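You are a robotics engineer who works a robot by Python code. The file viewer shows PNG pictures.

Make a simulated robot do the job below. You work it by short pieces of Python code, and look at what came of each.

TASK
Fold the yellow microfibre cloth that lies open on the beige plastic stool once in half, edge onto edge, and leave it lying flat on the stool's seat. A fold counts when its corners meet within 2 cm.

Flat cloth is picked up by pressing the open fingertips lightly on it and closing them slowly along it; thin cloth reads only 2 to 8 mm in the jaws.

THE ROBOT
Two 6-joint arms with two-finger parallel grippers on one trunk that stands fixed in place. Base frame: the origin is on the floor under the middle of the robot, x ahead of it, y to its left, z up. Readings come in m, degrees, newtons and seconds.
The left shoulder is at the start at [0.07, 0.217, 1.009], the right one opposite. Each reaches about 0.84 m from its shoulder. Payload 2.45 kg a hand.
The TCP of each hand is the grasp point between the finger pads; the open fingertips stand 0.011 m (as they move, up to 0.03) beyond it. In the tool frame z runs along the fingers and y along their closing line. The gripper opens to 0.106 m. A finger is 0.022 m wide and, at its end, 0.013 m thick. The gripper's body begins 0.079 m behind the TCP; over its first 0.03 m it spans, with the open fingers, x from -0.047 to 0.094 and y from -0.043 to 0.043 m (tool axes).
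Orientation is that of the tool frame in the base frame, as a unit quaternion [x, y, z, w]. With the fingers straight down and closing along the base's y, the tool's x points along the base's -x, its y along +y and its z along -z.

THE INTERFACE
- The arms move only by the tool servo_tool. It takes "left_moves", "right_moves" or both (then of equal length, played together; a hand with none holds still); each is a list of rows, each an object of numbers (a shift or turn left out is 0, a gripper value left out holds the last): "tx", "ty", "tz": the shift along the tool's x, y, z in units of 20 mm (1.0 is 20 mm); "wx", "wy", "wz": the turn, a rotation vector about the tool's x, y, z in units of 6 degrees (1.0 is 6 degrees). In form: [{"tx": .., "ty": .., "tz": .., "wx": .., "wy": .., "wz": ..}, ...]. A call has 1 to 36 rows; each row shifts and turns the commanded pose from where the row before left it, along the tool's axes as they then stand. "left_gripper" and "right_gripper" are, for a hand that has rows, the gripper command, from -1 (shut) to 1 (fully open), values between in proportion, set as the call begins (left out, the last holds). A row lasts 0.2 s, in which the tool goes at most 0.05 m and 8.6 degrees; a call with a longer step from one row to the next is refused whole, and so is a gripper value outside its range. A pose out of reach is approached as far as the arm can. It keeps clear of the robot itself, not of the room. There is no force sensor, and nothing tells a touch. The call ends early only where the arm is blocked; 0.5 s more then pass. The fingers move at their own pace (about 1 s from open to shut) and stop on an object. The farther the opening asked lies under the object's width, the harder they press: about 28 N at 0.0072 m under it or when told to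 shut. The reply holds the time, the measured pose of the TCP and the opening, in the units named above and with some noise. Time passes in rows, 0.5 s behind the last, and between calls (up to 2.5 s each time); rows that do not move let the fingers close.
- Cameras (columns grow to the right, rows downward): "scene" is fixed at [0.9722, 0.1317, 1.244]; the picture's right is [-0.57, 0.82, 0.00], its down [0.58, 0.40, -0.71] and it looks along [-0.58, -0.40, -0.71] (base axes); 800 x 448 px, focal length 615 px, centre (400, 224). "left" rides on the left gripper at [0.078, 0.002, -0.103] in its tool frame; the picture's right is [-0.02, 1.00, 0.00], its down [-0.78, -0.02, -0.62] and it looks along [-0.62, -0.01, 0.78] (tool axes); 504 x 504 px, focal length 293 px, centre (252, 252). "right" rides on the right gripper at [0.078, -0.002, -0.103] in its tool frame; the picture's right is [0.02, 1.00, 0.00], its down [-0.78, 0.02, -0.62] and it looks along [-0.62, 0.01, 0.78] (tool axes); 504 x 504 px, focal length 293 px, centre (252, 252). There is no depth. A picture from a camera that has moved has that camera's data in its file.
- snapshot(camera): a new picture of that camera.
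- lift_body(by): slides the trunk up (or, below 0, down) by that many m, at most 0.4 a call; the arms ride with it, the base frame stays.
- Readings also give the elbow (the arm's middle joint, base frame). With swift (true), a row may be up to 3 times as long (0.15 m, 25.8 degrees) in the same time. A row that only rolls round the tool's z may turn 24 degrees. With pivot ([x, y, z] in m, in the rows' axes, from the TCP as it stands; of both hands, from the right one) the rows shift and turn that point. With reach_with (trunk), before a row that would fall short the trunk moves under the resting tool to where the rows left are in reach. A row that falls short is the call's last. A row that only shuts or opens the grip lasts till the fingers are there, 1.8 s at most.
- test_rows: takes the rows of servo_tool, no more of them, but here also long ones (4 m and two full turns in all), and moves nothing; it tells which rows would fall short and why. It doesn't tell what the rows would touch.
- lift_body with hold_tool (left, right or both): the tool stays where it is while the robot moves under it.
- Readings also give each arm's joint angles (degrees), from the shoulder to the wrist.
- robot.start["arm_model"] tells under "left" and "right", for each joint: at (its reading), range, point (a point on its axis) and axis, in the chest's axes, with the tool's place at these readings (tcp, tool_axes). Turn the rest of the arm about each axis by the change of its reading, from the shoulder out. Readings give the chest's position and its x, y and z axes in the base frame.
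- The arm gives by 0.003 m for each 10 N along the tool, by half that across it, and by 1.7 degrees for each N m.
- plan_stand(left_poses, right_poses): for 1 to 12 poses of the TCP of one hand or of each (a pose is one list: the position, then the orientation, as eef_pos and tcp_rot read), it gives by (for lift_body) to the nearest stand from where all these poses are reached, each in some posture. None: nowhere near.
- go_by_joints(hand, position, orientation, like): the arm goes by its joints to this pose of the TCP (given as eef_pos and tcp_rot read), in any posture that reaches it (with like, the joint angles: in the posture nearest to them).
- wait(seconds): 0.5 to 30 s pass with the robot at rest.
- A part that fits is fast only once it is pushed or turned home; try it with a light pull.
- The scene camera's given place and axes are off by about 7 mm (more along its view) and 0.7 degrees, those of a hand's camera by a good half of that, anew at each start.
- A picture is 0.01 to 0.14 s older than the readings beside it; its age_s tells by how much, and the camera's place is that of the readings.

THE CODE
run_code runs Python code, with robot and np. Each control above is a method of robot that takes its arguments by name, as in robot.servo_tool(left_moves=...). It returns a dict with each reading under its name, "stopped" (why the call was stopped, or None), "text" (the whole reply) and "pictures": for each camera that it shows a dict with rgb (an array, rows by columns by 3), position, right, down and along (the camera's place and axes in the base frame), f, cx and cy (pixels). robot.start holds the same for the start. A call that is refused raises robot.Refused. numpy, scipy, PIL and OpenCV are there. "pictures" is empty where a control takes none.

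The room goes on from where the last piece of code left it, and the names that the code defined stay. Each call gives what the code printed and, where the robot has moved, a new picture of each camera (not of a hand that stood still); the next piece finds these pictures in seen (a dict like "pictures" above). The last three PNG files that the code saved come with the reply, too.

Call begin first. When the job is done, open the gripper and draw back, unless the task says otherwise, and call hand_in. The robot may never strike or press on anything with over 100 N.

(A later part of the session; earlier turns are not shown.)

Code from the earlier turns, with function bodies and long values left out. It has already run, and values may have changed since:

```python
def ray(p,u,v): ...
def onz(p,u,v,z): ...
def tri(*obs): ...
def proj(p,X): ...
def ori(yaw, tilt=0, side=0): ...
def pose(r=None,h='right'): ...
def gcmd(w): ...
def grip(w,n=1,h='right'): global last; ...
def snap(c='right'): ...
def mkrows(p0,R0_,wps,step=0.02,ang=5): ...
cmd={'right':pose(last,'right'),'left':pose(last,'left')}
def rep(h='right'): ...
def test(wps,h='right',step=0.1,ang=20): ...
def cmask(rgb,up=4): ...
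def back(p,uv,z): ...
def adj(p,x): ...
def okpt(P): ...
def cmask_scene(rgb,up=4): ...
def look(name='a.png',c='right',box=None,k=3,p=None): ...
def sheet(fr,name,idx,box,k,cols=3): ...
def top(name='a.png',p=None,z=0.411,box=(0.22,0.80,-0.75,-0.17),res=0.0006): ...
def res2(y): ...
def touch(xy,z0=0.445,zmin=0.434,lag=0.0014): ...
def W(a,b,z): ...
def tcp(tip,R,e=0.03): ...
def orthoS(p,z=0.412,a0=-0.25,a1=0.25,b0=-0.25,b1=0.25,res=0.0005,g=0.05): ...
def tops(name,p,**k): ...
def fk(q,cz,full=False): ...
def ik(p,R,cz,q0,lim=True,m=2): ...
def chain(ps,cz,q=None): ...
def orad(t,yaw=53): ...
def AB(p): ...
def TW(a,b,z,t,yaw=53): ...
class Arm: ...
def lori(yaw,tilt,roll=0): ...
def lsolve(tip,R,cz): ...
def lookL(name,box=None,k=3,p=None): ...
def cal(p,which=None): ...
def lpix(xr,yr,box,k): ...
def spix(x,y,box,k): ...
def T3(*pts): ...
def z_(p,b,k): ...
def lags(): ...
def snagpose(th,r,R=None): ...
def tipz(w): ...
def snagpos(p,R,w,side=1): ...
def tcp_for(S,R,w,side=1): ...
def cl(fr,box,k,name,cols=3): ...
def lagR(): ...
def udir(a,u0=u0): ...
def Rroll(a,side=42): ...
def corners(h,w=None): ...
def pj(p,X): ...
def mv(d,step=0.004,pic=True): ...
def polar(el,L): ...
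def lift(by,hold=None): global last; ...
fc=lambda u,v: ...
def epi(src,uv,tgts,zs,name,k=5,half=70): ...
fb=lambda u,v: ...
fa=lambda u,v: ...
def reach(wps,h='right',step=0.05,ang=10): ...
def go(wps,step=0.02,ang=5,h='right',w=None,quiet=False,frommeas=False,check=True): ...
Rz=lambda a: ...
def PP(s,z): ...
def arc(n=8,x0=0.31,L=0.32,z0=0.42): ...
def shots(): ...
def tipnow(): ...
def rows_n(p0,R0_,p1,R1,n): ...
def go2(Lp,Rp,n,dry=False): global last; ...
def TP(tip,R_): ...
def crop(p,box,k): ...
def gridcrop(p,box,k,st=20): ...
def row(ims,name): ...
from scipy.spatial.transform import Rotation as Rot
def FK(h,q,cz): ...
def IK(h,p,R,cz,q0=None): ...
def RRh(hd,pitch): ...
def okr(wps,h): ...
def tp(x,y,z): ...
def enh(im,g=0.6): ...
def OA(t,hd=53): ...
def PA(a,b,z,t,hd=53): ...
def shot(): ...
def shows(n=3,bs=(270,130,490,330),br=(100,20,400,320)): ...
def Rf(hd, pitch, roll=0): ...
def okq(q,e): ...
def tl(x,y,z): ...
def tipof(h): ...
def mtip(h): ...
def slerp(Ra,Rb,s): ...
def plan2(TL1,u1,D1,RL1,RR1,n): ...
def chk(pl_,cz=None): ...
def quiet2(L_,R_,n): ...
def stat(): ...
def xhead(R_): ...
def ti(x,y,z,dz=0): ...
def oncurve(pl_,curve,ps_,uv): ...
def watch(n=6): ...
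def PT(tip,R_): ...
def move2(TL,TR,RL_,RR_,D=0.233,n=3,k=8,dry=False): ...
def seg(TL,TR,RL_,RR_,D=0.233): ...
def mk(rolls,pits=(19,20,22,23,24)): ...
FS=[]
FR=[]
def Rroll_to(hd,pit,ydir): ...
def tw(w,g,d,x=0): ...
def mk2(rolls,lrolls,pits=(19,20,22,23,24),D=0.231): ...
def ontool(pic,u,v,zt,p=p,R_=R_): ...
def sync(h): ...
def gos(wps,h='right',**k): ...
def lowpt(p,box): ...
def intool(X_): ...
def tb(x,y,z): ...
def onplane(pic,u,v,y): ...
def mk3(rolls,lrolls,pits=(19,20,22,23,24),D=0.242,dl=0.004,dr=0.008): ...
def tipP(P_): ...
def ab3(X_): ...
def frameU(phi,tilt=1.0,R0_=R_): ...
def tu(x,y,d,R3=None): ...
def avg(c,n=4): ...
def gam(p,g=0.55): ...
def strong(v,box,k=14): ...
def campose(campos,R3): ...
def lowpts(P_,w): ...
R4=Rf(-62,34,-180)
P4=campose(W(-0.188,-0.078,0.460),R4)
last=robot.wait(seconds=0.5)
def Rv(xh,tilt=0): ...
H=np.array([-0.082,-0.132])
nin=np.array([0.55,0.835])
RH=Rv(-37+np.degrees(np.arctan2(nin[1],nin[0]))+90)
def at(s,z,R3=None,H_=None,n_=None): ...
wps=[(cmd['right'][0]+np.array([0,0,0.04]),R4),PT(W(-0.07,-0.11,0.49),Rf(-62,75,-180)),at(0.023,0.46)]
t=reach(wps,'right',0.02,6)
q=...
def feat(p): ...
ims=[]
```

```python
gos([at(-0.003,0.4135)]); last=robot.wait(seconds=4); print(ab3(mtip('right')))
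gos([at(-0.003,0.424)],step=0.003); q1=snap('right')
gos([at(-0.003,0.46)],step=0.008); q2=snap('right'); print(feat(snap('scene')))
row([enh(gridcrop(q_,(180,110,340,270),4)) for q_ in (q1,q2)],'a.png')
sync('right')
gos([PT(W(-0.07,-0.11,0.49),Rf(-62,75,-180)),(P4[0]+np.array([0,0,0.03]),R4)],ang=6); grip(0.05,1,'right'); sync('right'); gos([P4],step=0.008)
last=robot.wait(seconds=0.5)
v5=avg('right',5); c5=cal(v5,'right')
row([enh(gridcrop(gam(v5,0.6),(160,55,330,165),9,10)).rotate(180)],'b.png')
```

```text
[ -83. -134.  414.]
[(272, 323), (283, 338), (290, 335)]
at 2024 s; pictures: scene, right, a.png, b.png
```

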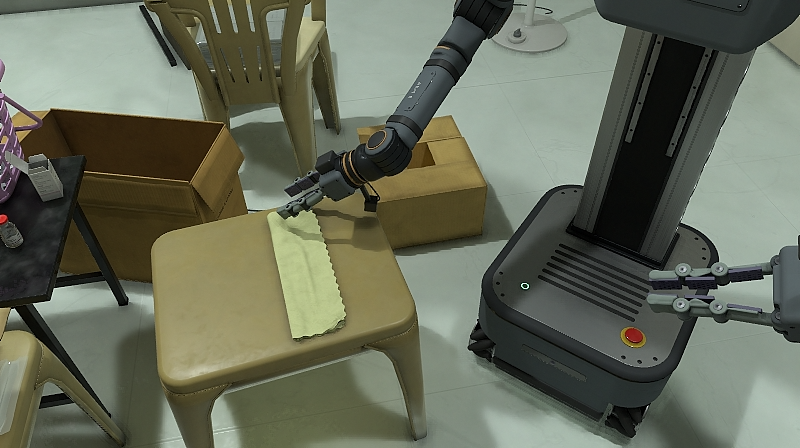

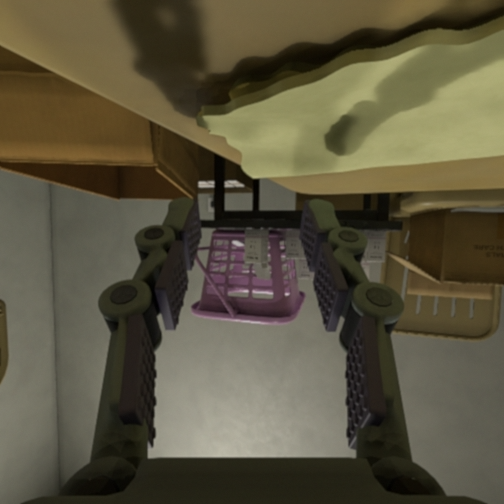

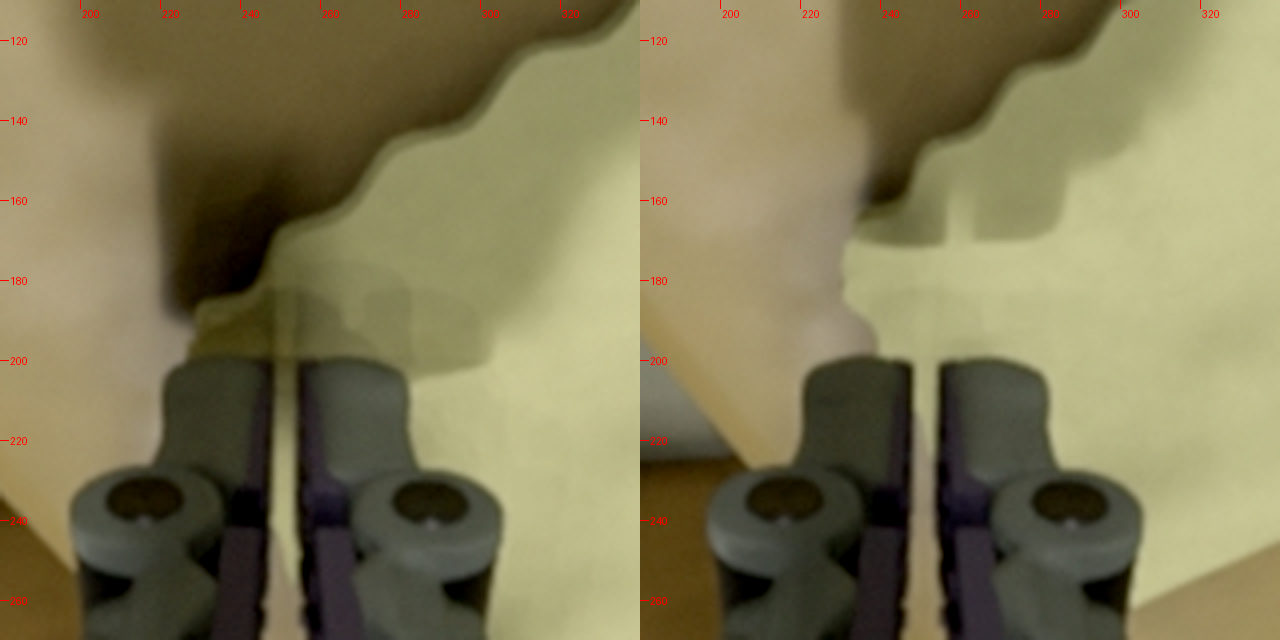

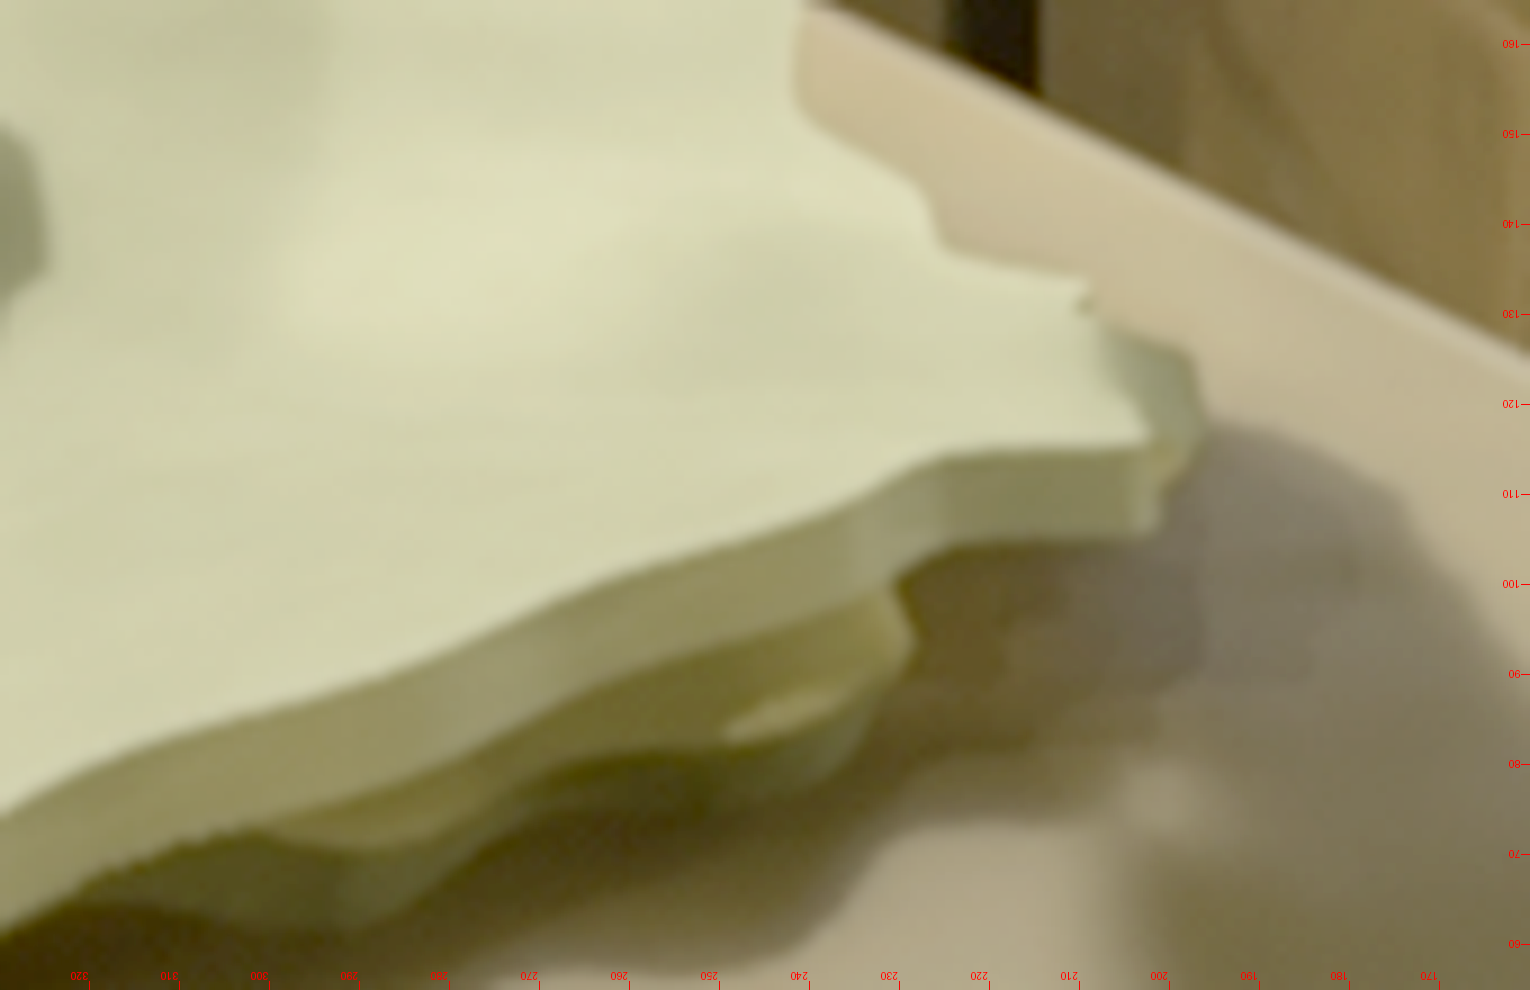

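```python
q0=np.array(last['right_joint angles'])
for hd_ in (20,0,-20):
  for pt_ in (25,35):
    d=np.radians(hd_+37); K=np.array([-0.085,-0.133]); cp=K-0.13*np.array([np.cos(d),np.sin(d)])
    R5=Rf(hd_,pt_,-180); P5=campose(W(cp[0],cp[1],0.445 if pt_==25 else 0.462),R5)
    out=[]
    for cz in (0.9,1.0,1.06):
        q,e,_=IK('right',*P5,cz,q0); out.append((cz,okq(q,e),q.round(0).tolist()))
    print(hd_,pt_,cp.round(3),lowpts(P5,0.05)); print('   ',out); print('   ',reach([P5],'right',0.02,6)[:200])
```

```text
20 25 [-0.156 -0.242] {'tip': array([ -45., -137.,  450.]), 'body': array([-185., -205.,  420.]), 'cam': array([-134., -250.,  413.])}
    [(0.9, np.False_, [-84.0, 100.0, 0.0, 83.0, -106.0, -61.0, 190.0]), (1.0, np.True_, [-26.0, 46.0, 0.0, 56.0, -17.0, 48.0, 50.0]), (1.06, np.False_, [1.0, 36.0, 0.0, 16.0, -34.0, 66.0, 43.0])]
    right hand would fall short: row 9, 10, 11, 12, 13, 14 (row 9: joint 6 at its end (1 is at the shoulder); short by 0.001 m and 3.0 degrees; another posture of the arm reaches the last pose; with reach
20 35 [-0.156 -0.242] {'tip': array([ -45., -138.,  441.]), 'body': array([-116., -256.,  435.]), 'cam': array([-137., -255.,  430.])}
    [(0.9, np.False_, [-71.0, 90.0, 0.0, 83.0, -125.0, -45.0, 200.0]), (1.0, np.True_, [-31.0, 50.0, 0.0, 65.0, -26.0, 36.0, 62.0]), (1.06, np.True_, [-13.0, 39.0, 0.0, 42.0, -39.0, 47.0, 58.0])]
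    right hand would fall short: row 10, 11, 12, 13, 14 (row 10: joint 6 at its end (1 is at the shoulder); short by 0.001 m and 5.0 degrees; another posture of the arm reaches the last pose; with reach_w
0 25 [-0.189 -0.211] {'tip': array([ -48., -150.,  450.]), 'body': array([-152., -235.,  420.]), 'cam': array([-171., -227.,  413.])}
    [(0.9, np.False_, [-76.0, 90.0, 0.0, 96.0, -85.0, -52.0, 172.0]), (1.0, np.False_, [-37.0, 44.0, 0.0, 73.0, -162.0, -26.0, 207.0]), (1.06, np.False_, [-22.0, 34.0, 0.0, 52.0, -183.0, -35.0, 217.0])]
    right hand would fall short: row 10, 11 (row 10: joint 6 at its end (1 is at the shoulder); short by 0.001 m and 5.0 degrees; another posture of the arm reaches the last pose; with reach_with the robo
0 35 [-0.189 -0.211] {'tip': array([ -49., -151.,  441.]), 'body': array([-156., -238.,  435.]), 'cam': array([-176., -230.,  430.])}
    [(0.9, np.False_, [-74.0, 90.0, 0.0, 96.0, -84.0, -46.0, 171.0]), (1.0, np.True_, [-39.0, 49.0, 0.0, 79.0, 12.0, 13.0, 37.0]), (1.06, np.True_, [-25.0, 38.0, 0.0, 61.0, -17.0, 22.0, 53.0])]
    right hand would fall short: row 11 (row 11: joint 6 at its end (1 is at the shoulder); short by 0.001 m and 5.0 degrees; another posture of the arm reaches the last pose; with reach_with the robot lo
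-20 25 [-0.209 -0.171] {'tip': array([ -56., -162.,  450.]), 'body': array([-183., -206.,  420.]), 'cam': array([-198., -192.,  413.])}
    [(0.9, np.True_, [-64.0, 75.0, 0.0, 107.0, -60.0, -47.0, 144.0]), (1.0, np.True_, [-38.0, 38.0, 0.0, 84.0, -99.0, -21.0, 149.0]), (1.06, np.False_, [-26.0, 29.0, 0.0, 65.0, -134.0, -22.0, 175.0])]
    every row is in reach
-20 35 [-0.209 -0.171] {'tip': array([ -58., -162.,  441.]), 'body': array([-187., -207.,  435.]), 'cam': array([-203., -193.,  430.])}
    [(0.9, np.False_, [-70.0, 90.0, 0.0, 109.0, -46.0, -52.0, 146.0]), (1.0, np.True_, [-39.0, 44.0, 0.0, 89.0, -58.0, -16.0, 114.0]), (1.06, np.True_, [-28.0, 33.0, 0.0, 72.0, -103.0, -9.0, 148.0])]
    every row is in reach
at 2024 s; pictures: scene
```

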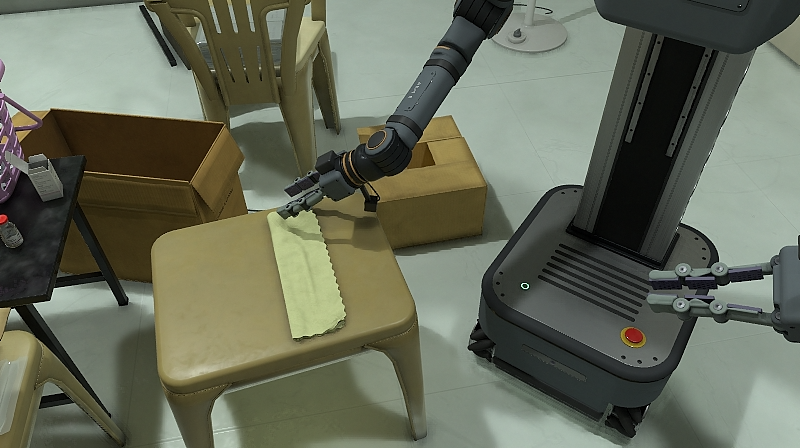

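```python
d=np.radians(17); cp=np.array([-0.085,-0.133])-0.15*np.array([np.cos(d),np.sin(d)])
R5=Rf(-20,25,-180); P5=campose(W(cp[0],cp[1],0.444),R5); print(lowpts(P5,0.05))
sync('right')
wps=[(P4[0]+np.array([0,0,0.02]),R4),(P5[0]+np.array([0,0,0.022]),R5),P5]
t=reach(wps,'right',0.01,3); print(t)
if 'every row is in reach' in t:
    gos(wps,step=0.01,ang=3); rep('right'); last=robot.wait(seconds=0.5)
    v6=avg('right',6); c6=cal(v6,'right')
    c=pj(c6,W(-0.085,-0.13,0.415))[0].astype(int); print(c, ab3(np.array(c6['position'])))
    row([enh(gridcrop(gam(v6,0.55),(c[0]-50,c[1]-25,c[0]+60,c[1]+35),14,10)).rotate(180)],'b.png')
```

```text
{'tip': array([ -76., -168.,  449.]), 'body': array([-202., -212.,  419.]), 'cam': array([-217., -197.,  412.])}
every row is in reach
right pos [ 0.3366 -0.5     0.4693] err [ 1.099   0.0837 -1.8623] rot err [-0.3 -0.1 -0.2] w 0.0497 J [-40.5, 37.2, 0.0, 84.9, -101.5, -23.6, 150.6] elb [-0.0627, -0.3967, 0.8043] chest 1.003 stop None
[253 119] [-215. -172.  441.]
at 2031 s; pictures: scene, right, b.png
```

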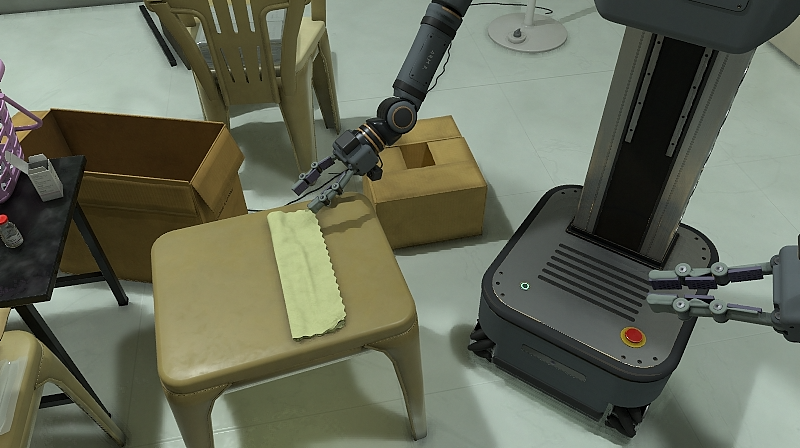

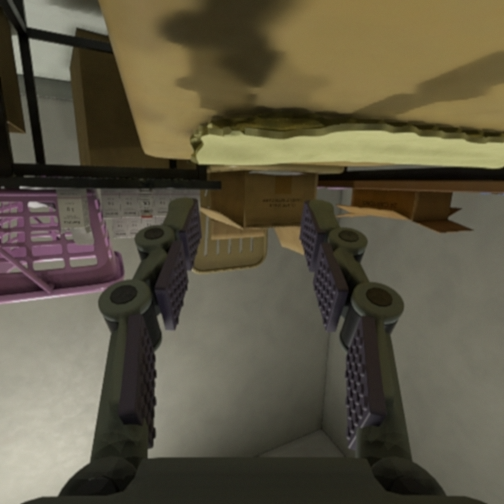

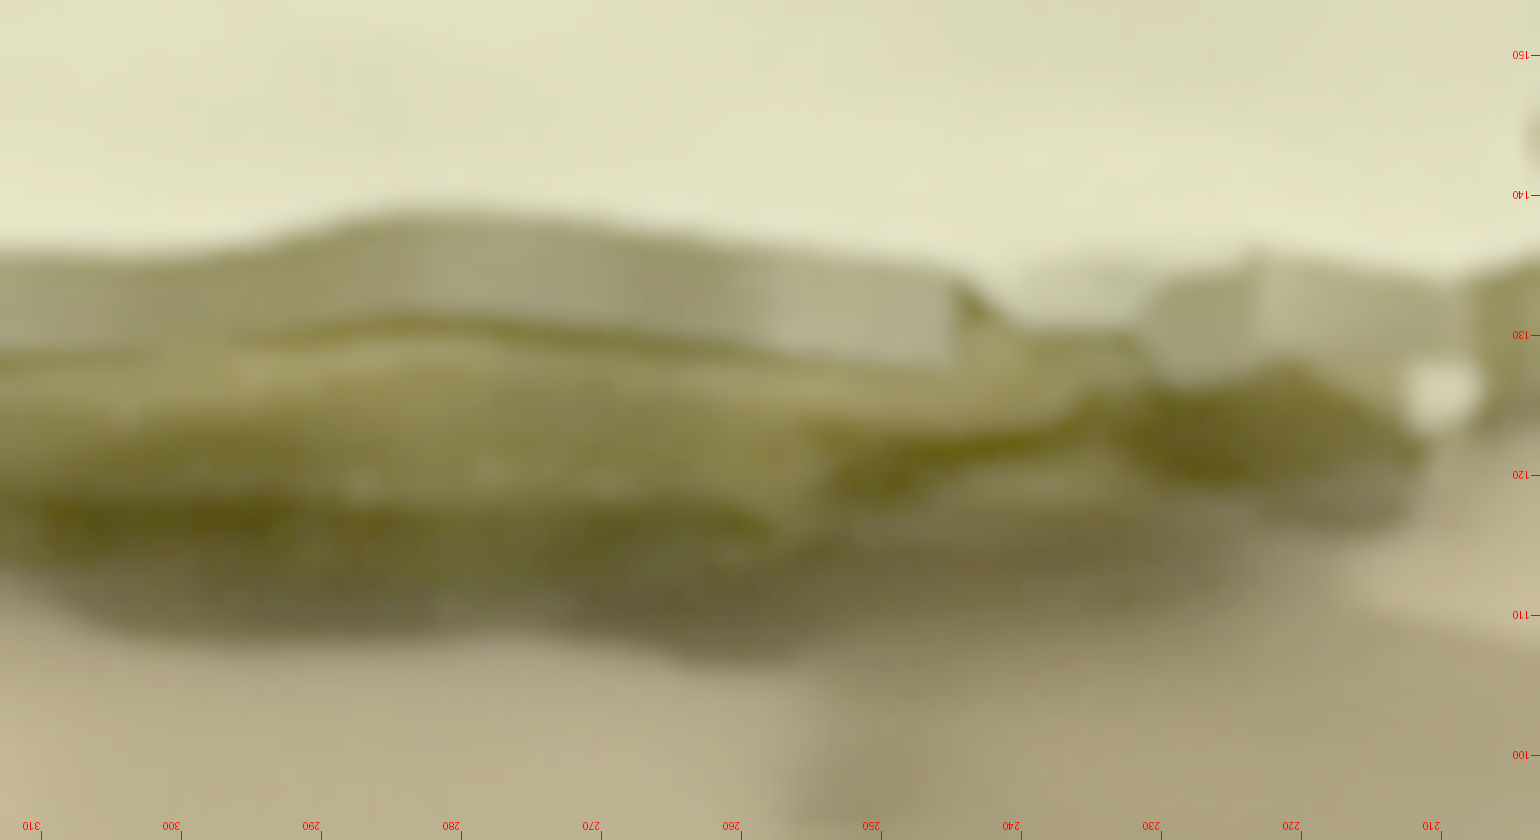

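```python
d=np.radians(-27); cp=np.array([-0.085,-0.133])-0.21*np.array([np.cos(d),np.sin(d)])
R6=Rf(-64,23,-180); P6=campose(W(cp[0],cp[1],0.431),R6); print(cp,lowpts(P6,0.05))
sync('right')
wps=[(P5[0]+np.array([0,0,0.03]),R5),(P6[0]+np.array([0,0,0.04]),R6),P6]
t=reach(wps,'right',0.01,3); print(t)
q=np.array(last['right_joint angles'])
for P_ in wps:
    q,e,_=IK('right',*P_,last['chest position'][2],q); print(okq(q,e),q.round(0))
pw=P6[0]+R6.apply([0,0,-0.216]); print('wrist',pw.round(3))
```

```text
[-0.2721 -0.0377] {'tip': array([-156., -137.,  441.]), 'body': array([-277.,  -81.,  407.]), 'cam': array([-277.,  -61.,  399.])}
every row is in reach
True [-46.  44.   0.  93. -87. -27. 142.]
True [-30.   8.   0.  99. -68. -60. 103.]
True [-27.   6.   0.  88. -73. -57. 110.]
wrist [ 0.235 -0.254  0.547]
at 2031 s; pictures: scene
```

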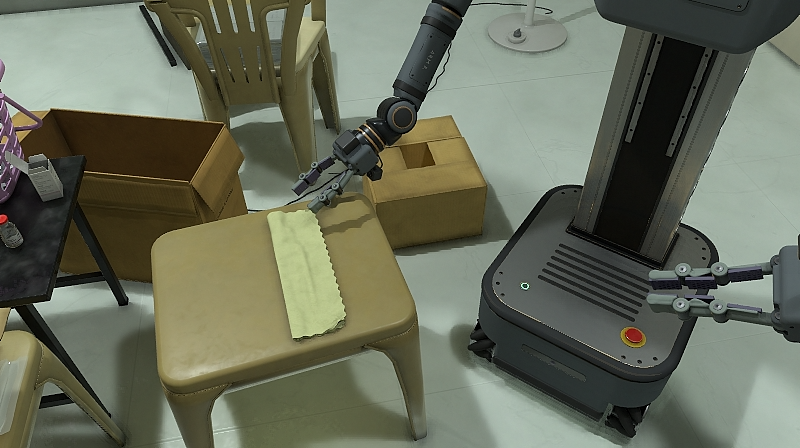

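```python
gos(wps,step=0.012,ang=4); rep('right'); last=robot.wait(seconds=0.5)
v7=avg('right',8); c7=cal(v7,'right')
c=pj(c7,W(-0.085,-0.13,0.415))[0].astype(int); print(c, ab3(np.array(c7['position'])))
row([enh(gridcrop(gam(v7,0.55),(c[0]-35,c[1]-20,c[0]+50,c[1]+30),18,10)).rotate(180)],'b.png')
for n,X_ in [('K1 flat',(-0.090,-0.144,0.416)),('hinge',(-0.083,-0.134,0.414)),('K1 folded',(-0.077,-0.122,0.418)),('K2',(-0.094,-0.141,0.42))]: print(n,pj(c7,W(*X_)).round(0))
```

```text
right pos [ 0.3216 -0.432   0.4637] err [-0.1373  1.0498  1.1459] rot err [0.1 0.1 0.3] w 0.0497 J [-27.2, 6.4, 0.0, 89.4, -72.8, -57.2, 109.2] elb [-0.0383, -0.2506, 0.7255] chest 1.0023 stop None
[249 144] [-261.  -43.  432.]
K1 flat [[226. 146.]]
hinge [[245. 143.]]
K1 folded [[266. 150.]]
K2 [[227. 152.]]
at 2037 s; pictures: scene, right, b.png
```

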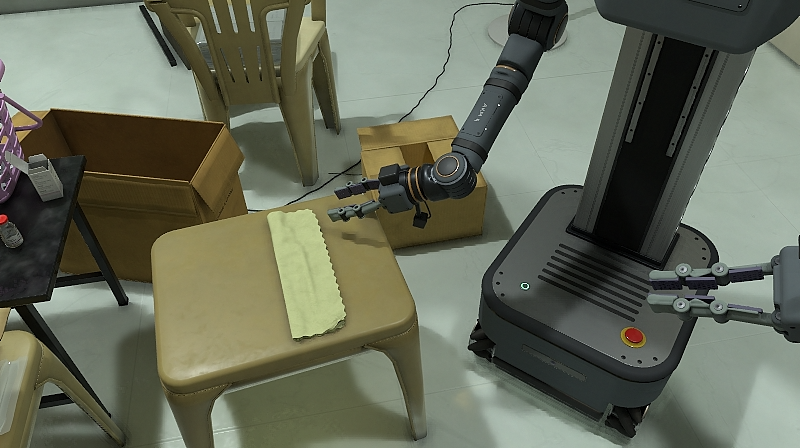

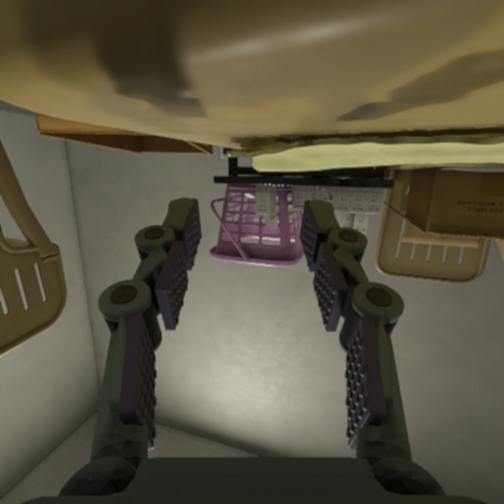

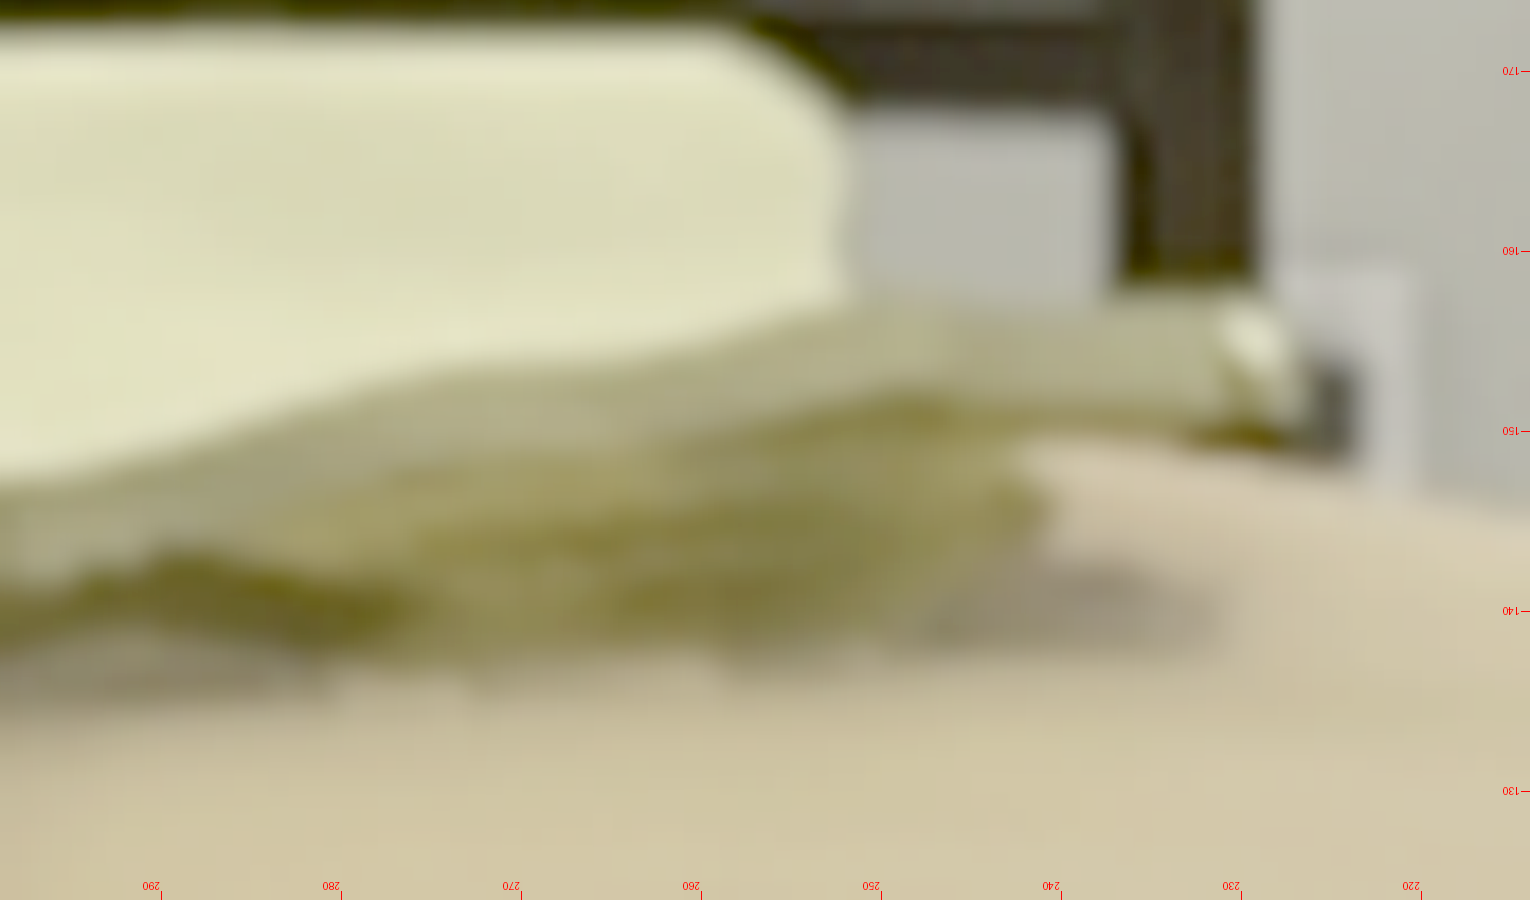

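```python
for n,obs in [('K2 side tip',[(c5,202,110),(c6,245,131)]),('K2 side tip',[(c7,231,154),(c6,245,131)]),('K2 9tip',[(c7,228,153),(c6,229,130)]),('bot kink',[(c5,229,93),(c7,241,145)]),('bot A',[(c5,240,77),(c7,254,139)]),('bot A',[(c5,240,77),(c6,270,114)])]:
    X_,r=tri(*obs); print(n,ab3(X_),np.round(r,4))
def edgeP(e,R3,w):
    # pose that puts the lower (+y) pad's leading edge at e
    return (np.array(e,float)-R3.apply([0,w/2,0.03]),R3)
q=np.array([-20,45,0,85,30,-50,0.])
for hd_,pt_ in [(-12,66),(-12,45),(-40,45),(-62,50)]:
    for ro in (90,):
        P_=edgeP(W(-0.095,-0.14,0.416),Rf(hd_,pt_,ro),0.02)
        q1,e,_=IK('right',*P_,1.0,q); print(hd_,pt_,ro,okq(q1,e),q1.round(0))
```

```text
K2 side tip [ -97. -137.  421.] [0.0003 0.0003]
K2 side tip [ -96. -137.  422.] [0. 0.]
K2 9tip [ -91. -142.  421.] [0.0001 0.0001]
bot kink [ -95. -130.  416.] [0.0007 0.0007]
bot A [ -96. -123.  413.] [0.0016 0.0016]
bot A [ -95. -126.  413.] [0.0009 0.0009]
-12 66 90 True [-34.  55.   0.  88.  48. -32. -74.]
-12 45 90 True [-41.  48.   0.  87. -22.  -6. -12.]
-40 45 90 True [-35.  37.   0.  94. -20. -35.  -6.]
-62 50 90 True [-26.  31.   0.  94. -13. -56.  -4.]
at 2037 s; pictures: none, as the robot has not moved
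```

```python
RS=Rf(-30,57,90); wS=0.02
uS=np.array([np.cos(np.radians(7)),np.sin(np.radians(7))])
def sc(a,b,z,R3=None,w=None): return edgeP(W(a,b,z),R3 or RS,wS if w is None else w)
sync('right')
wps=[(P6[0]+np.array([0,0,0.05]),R6),PT(W(-0.13,-0.12,0.49),Rf(-50,50,170)),PT(W(-0.12,-0.135,0.47),Rf(-40,57,120)),sc(-0.106,-0.145,0.436)]
t=reach(wps,'right',0.02,6); print(t)
if 'every row is in reach' in t:
    gos(wps[:3],ang=6); grip(wS,1,'right'); sync('right'); gos(wps[3:],step=0.008); rep('right'); shot()
    row([enh(gridcrop(FR[-1],(150,100,380,330),4)),enh(gridcrop(FS[-1],(270,170,360,260),9))],'a.png')
```

```text
every row is in reach
right pos [ 0.3269 -0.5029  0.4676] err [0.7056 0.1335 0.9935] rot err [ 0.1 -0.1 -0.1] w 0.0195 J [-43.2, 56.1, 0.0, 99.5, 9.0, -32.5, -18.9] elb [-0.0179, -0.4646, 0.8612] chest 1.0026 stop None
at 2045 s; pictures: scene, right, a.png
```

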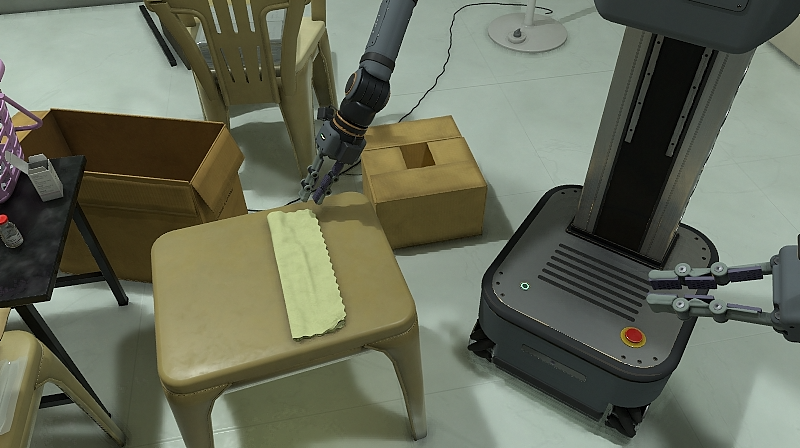

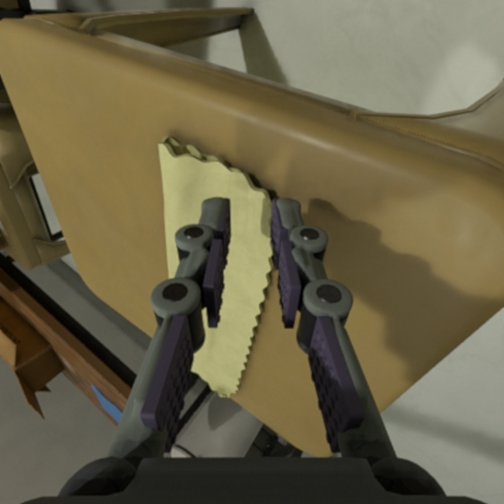

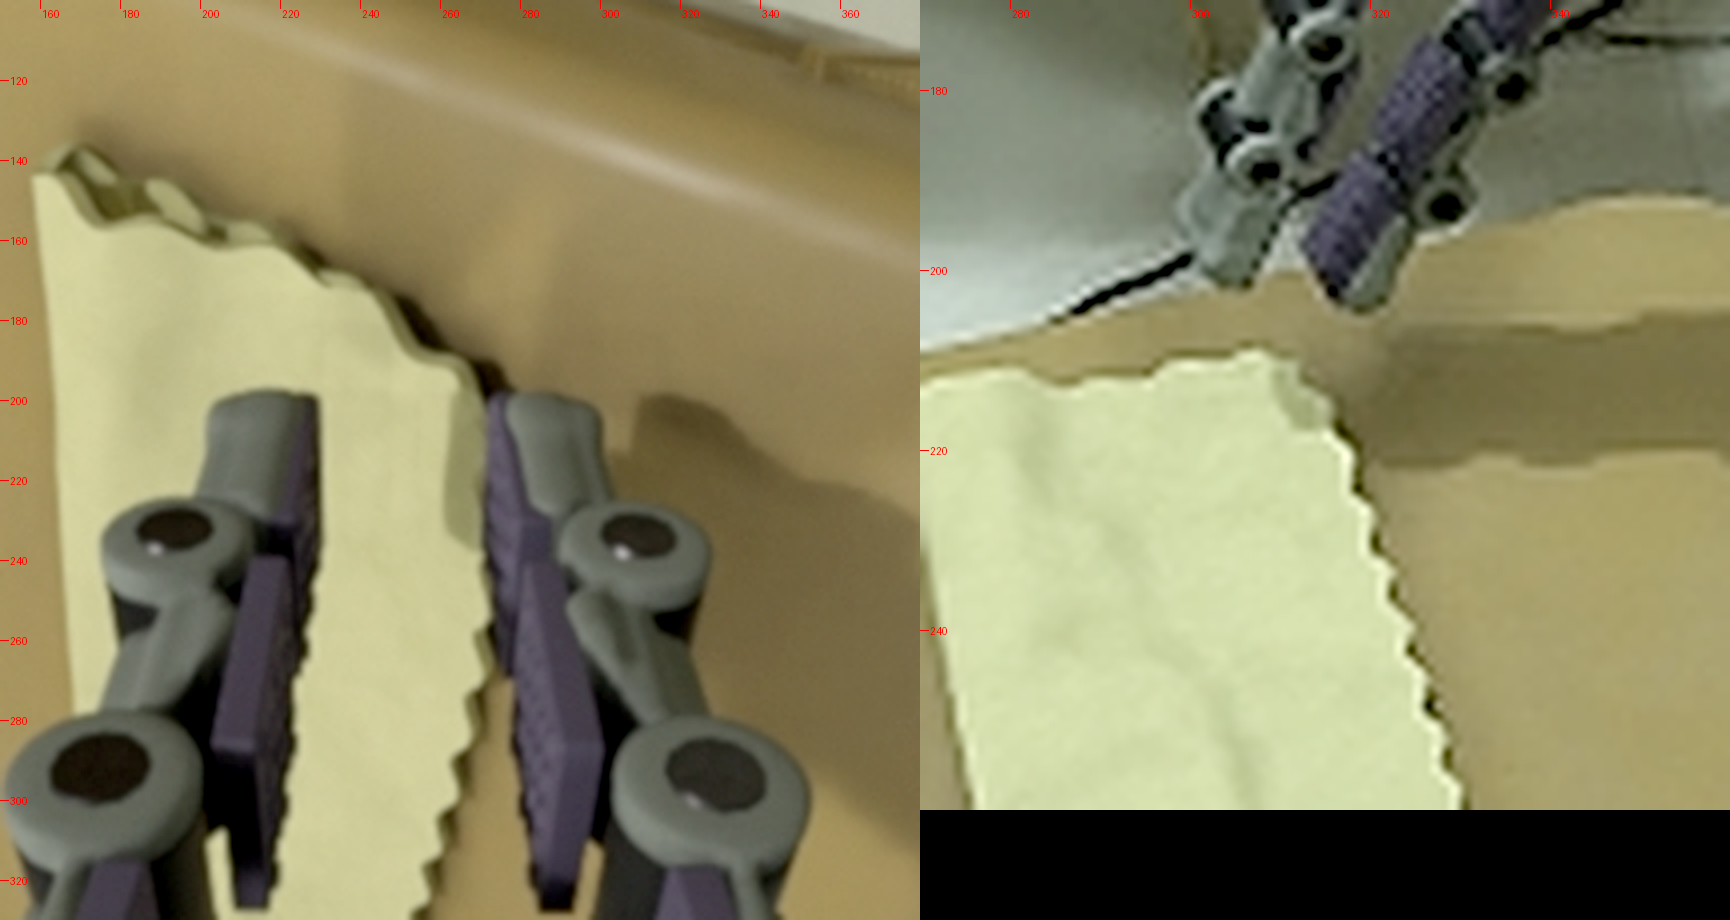

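```python
def medge(n=3,w=None):
    w=wS if w is None else w
    out=[]
    for k in range(n):
        r=robot.wait(seconds=0.5); p_,R3=pose(r,'right'); out.append(np.array(p_)+R3.apply([0,w/2,0.03]))
    return np.mean(out,axis=0)
def resync(n=6):
    global last
    ps_=[];qs=[]
    for k in range(n):
        last=robot.wait(seconds=0.5); p_,R3=pose(last,'right'); ps_.append(p_); qs.append(R3)
    cmd['right']=(np.mean(ps_,axis=0),Rot.concatenate(qs).mean())
resync()
gos([sc(-0.106,-0.145,0.421)],step=0.005); e0=medge(); print(ab3(e0))
for z in (0.418,0.4165,0.415,0.414,0.413,0.412):
    gos([sc(-0.106,-0.145,z)]); e=medge(); print(z,round(e[2],4),round((e[2]-z)*1000,1))
    if e[2]-z-(e0[2]-0.421)>0.0011: break
pz=snap('right'); row([enh(gridcrop(pz,(190,140,340,290),6))],'a.png')
```

```text
[-105. -146.  421.]
0.418 0.4168 -1.2
0.4165 0.4167 0.2
0.415 0.4144 -0.6
0.414 0.4139 -0.1
0.413 0.4135 0.5
0.412 0.4137 1.7
at 2063 s; pictures: scene, right, a.png
```

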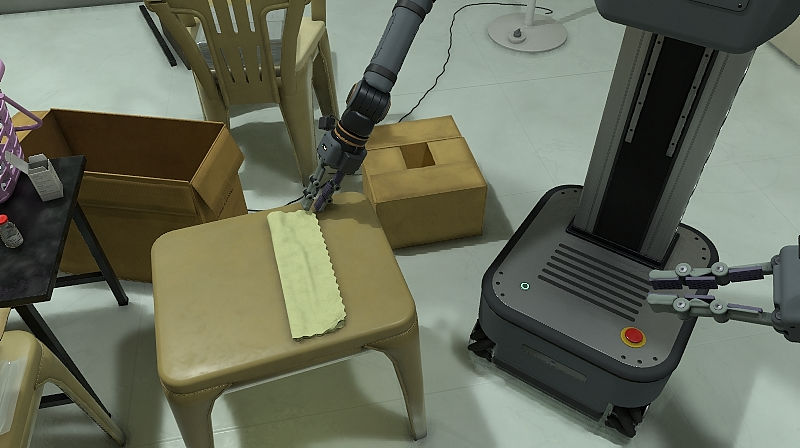

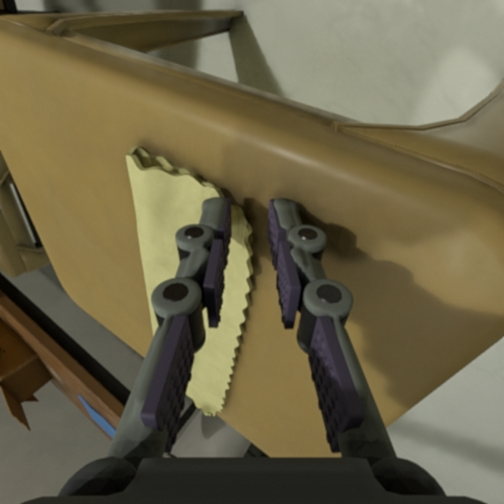

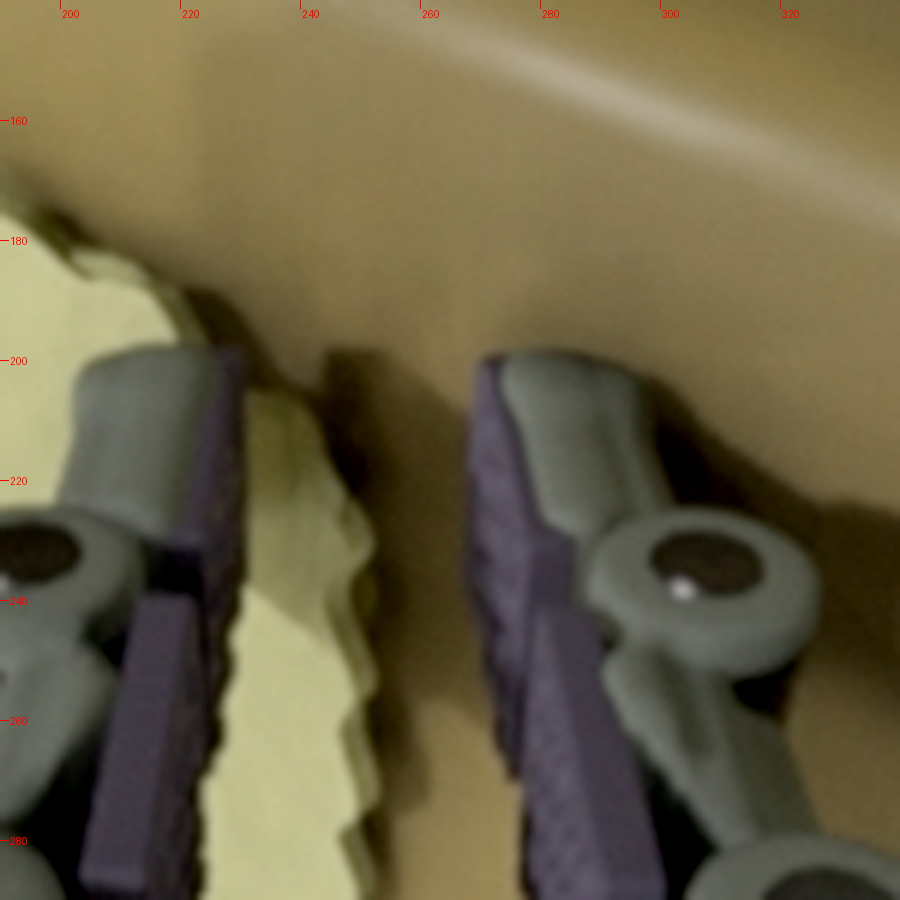

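```python
gos([sc(-0.106,-0.144,0.4148)]); ims=[]
for a_ in (-0.098,-0.093,-0.089):
    gos([sc(a_,-0.143,0.4146)],step=0.003); ims.append(snap('right')); print(ab3(medge(1)))
row([enh(gridcrop(q_,(200,165,310,275),6)) for q_ in ims],'a.png')
s_=snap('scene'); print(feat(s_)); row([enh(gridcrop(s_,(280,180,340,240),12))],'b.png')
```

```text
[ -97. -143.  415.]
[ -93. -144.  414.]
[ -88. -144.  414.]
[(272, 323), (283, 338), (290, 335)]
at 2068 s; pictures: scene, right, a.png, b.png
```

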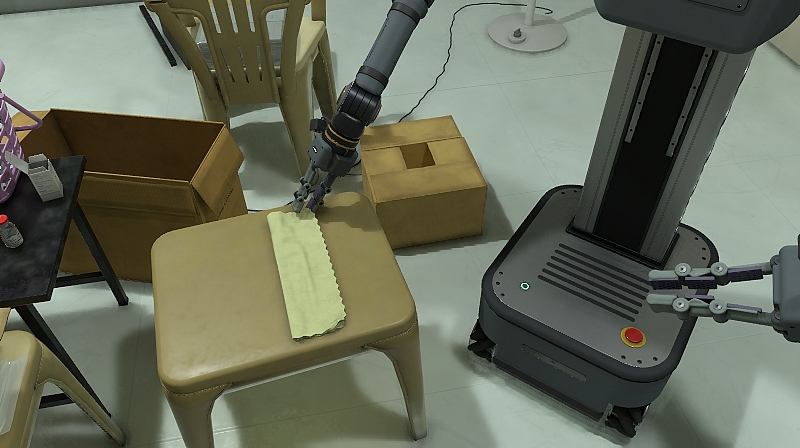

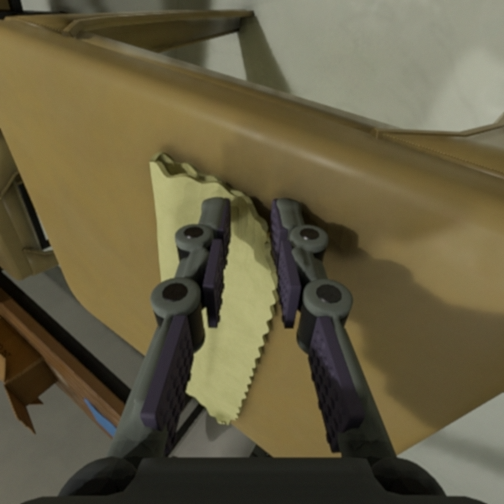

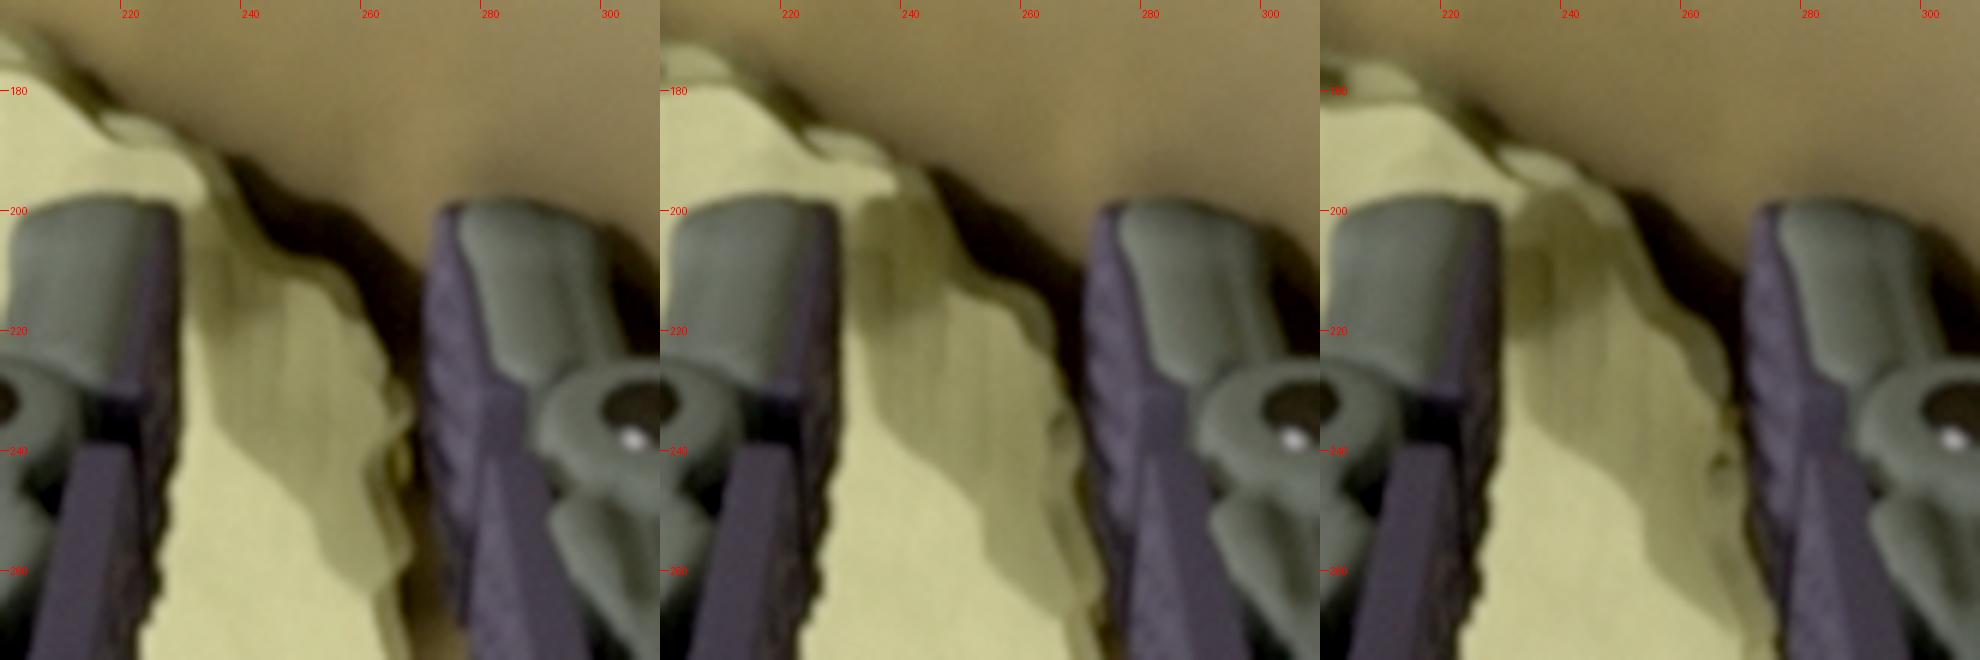

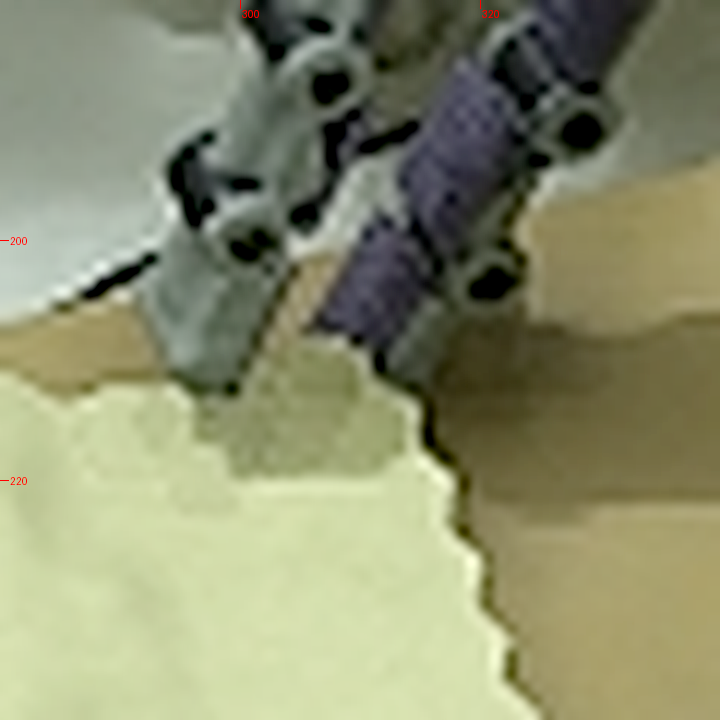

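```python
ims=[]
gos([sc(-0.087,-0.141,0.420,Rf(-30,53,90))],step=0.003,ang=2); ims.append(snap('right'))
gos([sc(-0.085,-0.138,0.426,Rf(-32,47,90))],step=0.003,ang=2); ims.append(snap('right')); rep('right')
row([enh(gridcrop(q_,(190,155,320,285),7)) for q_ in ims],'a.png')
s_=snap('scene'); print(feat(s_)); row([enh(gridcrop(s_,(280,180,340,240),12))],'b.png')
```

```text
right pos [ 0.3436 -0.5078  0.4545] err [ 0.6833 -0.7091 -0.2606] rot err [-0.2  0.2 -0.1] w 0.0195 J [-37.6, 44.1, 0.0, 94.2, -12.3, -29.6, -12.1] elb [-0.0352, -0.4251, 0.8163] chest 1.0028 stop None
[(272, 323), (283, 338), (290, 335)]
at 2070 s; pictures: scene, right, a.png, b.png
```

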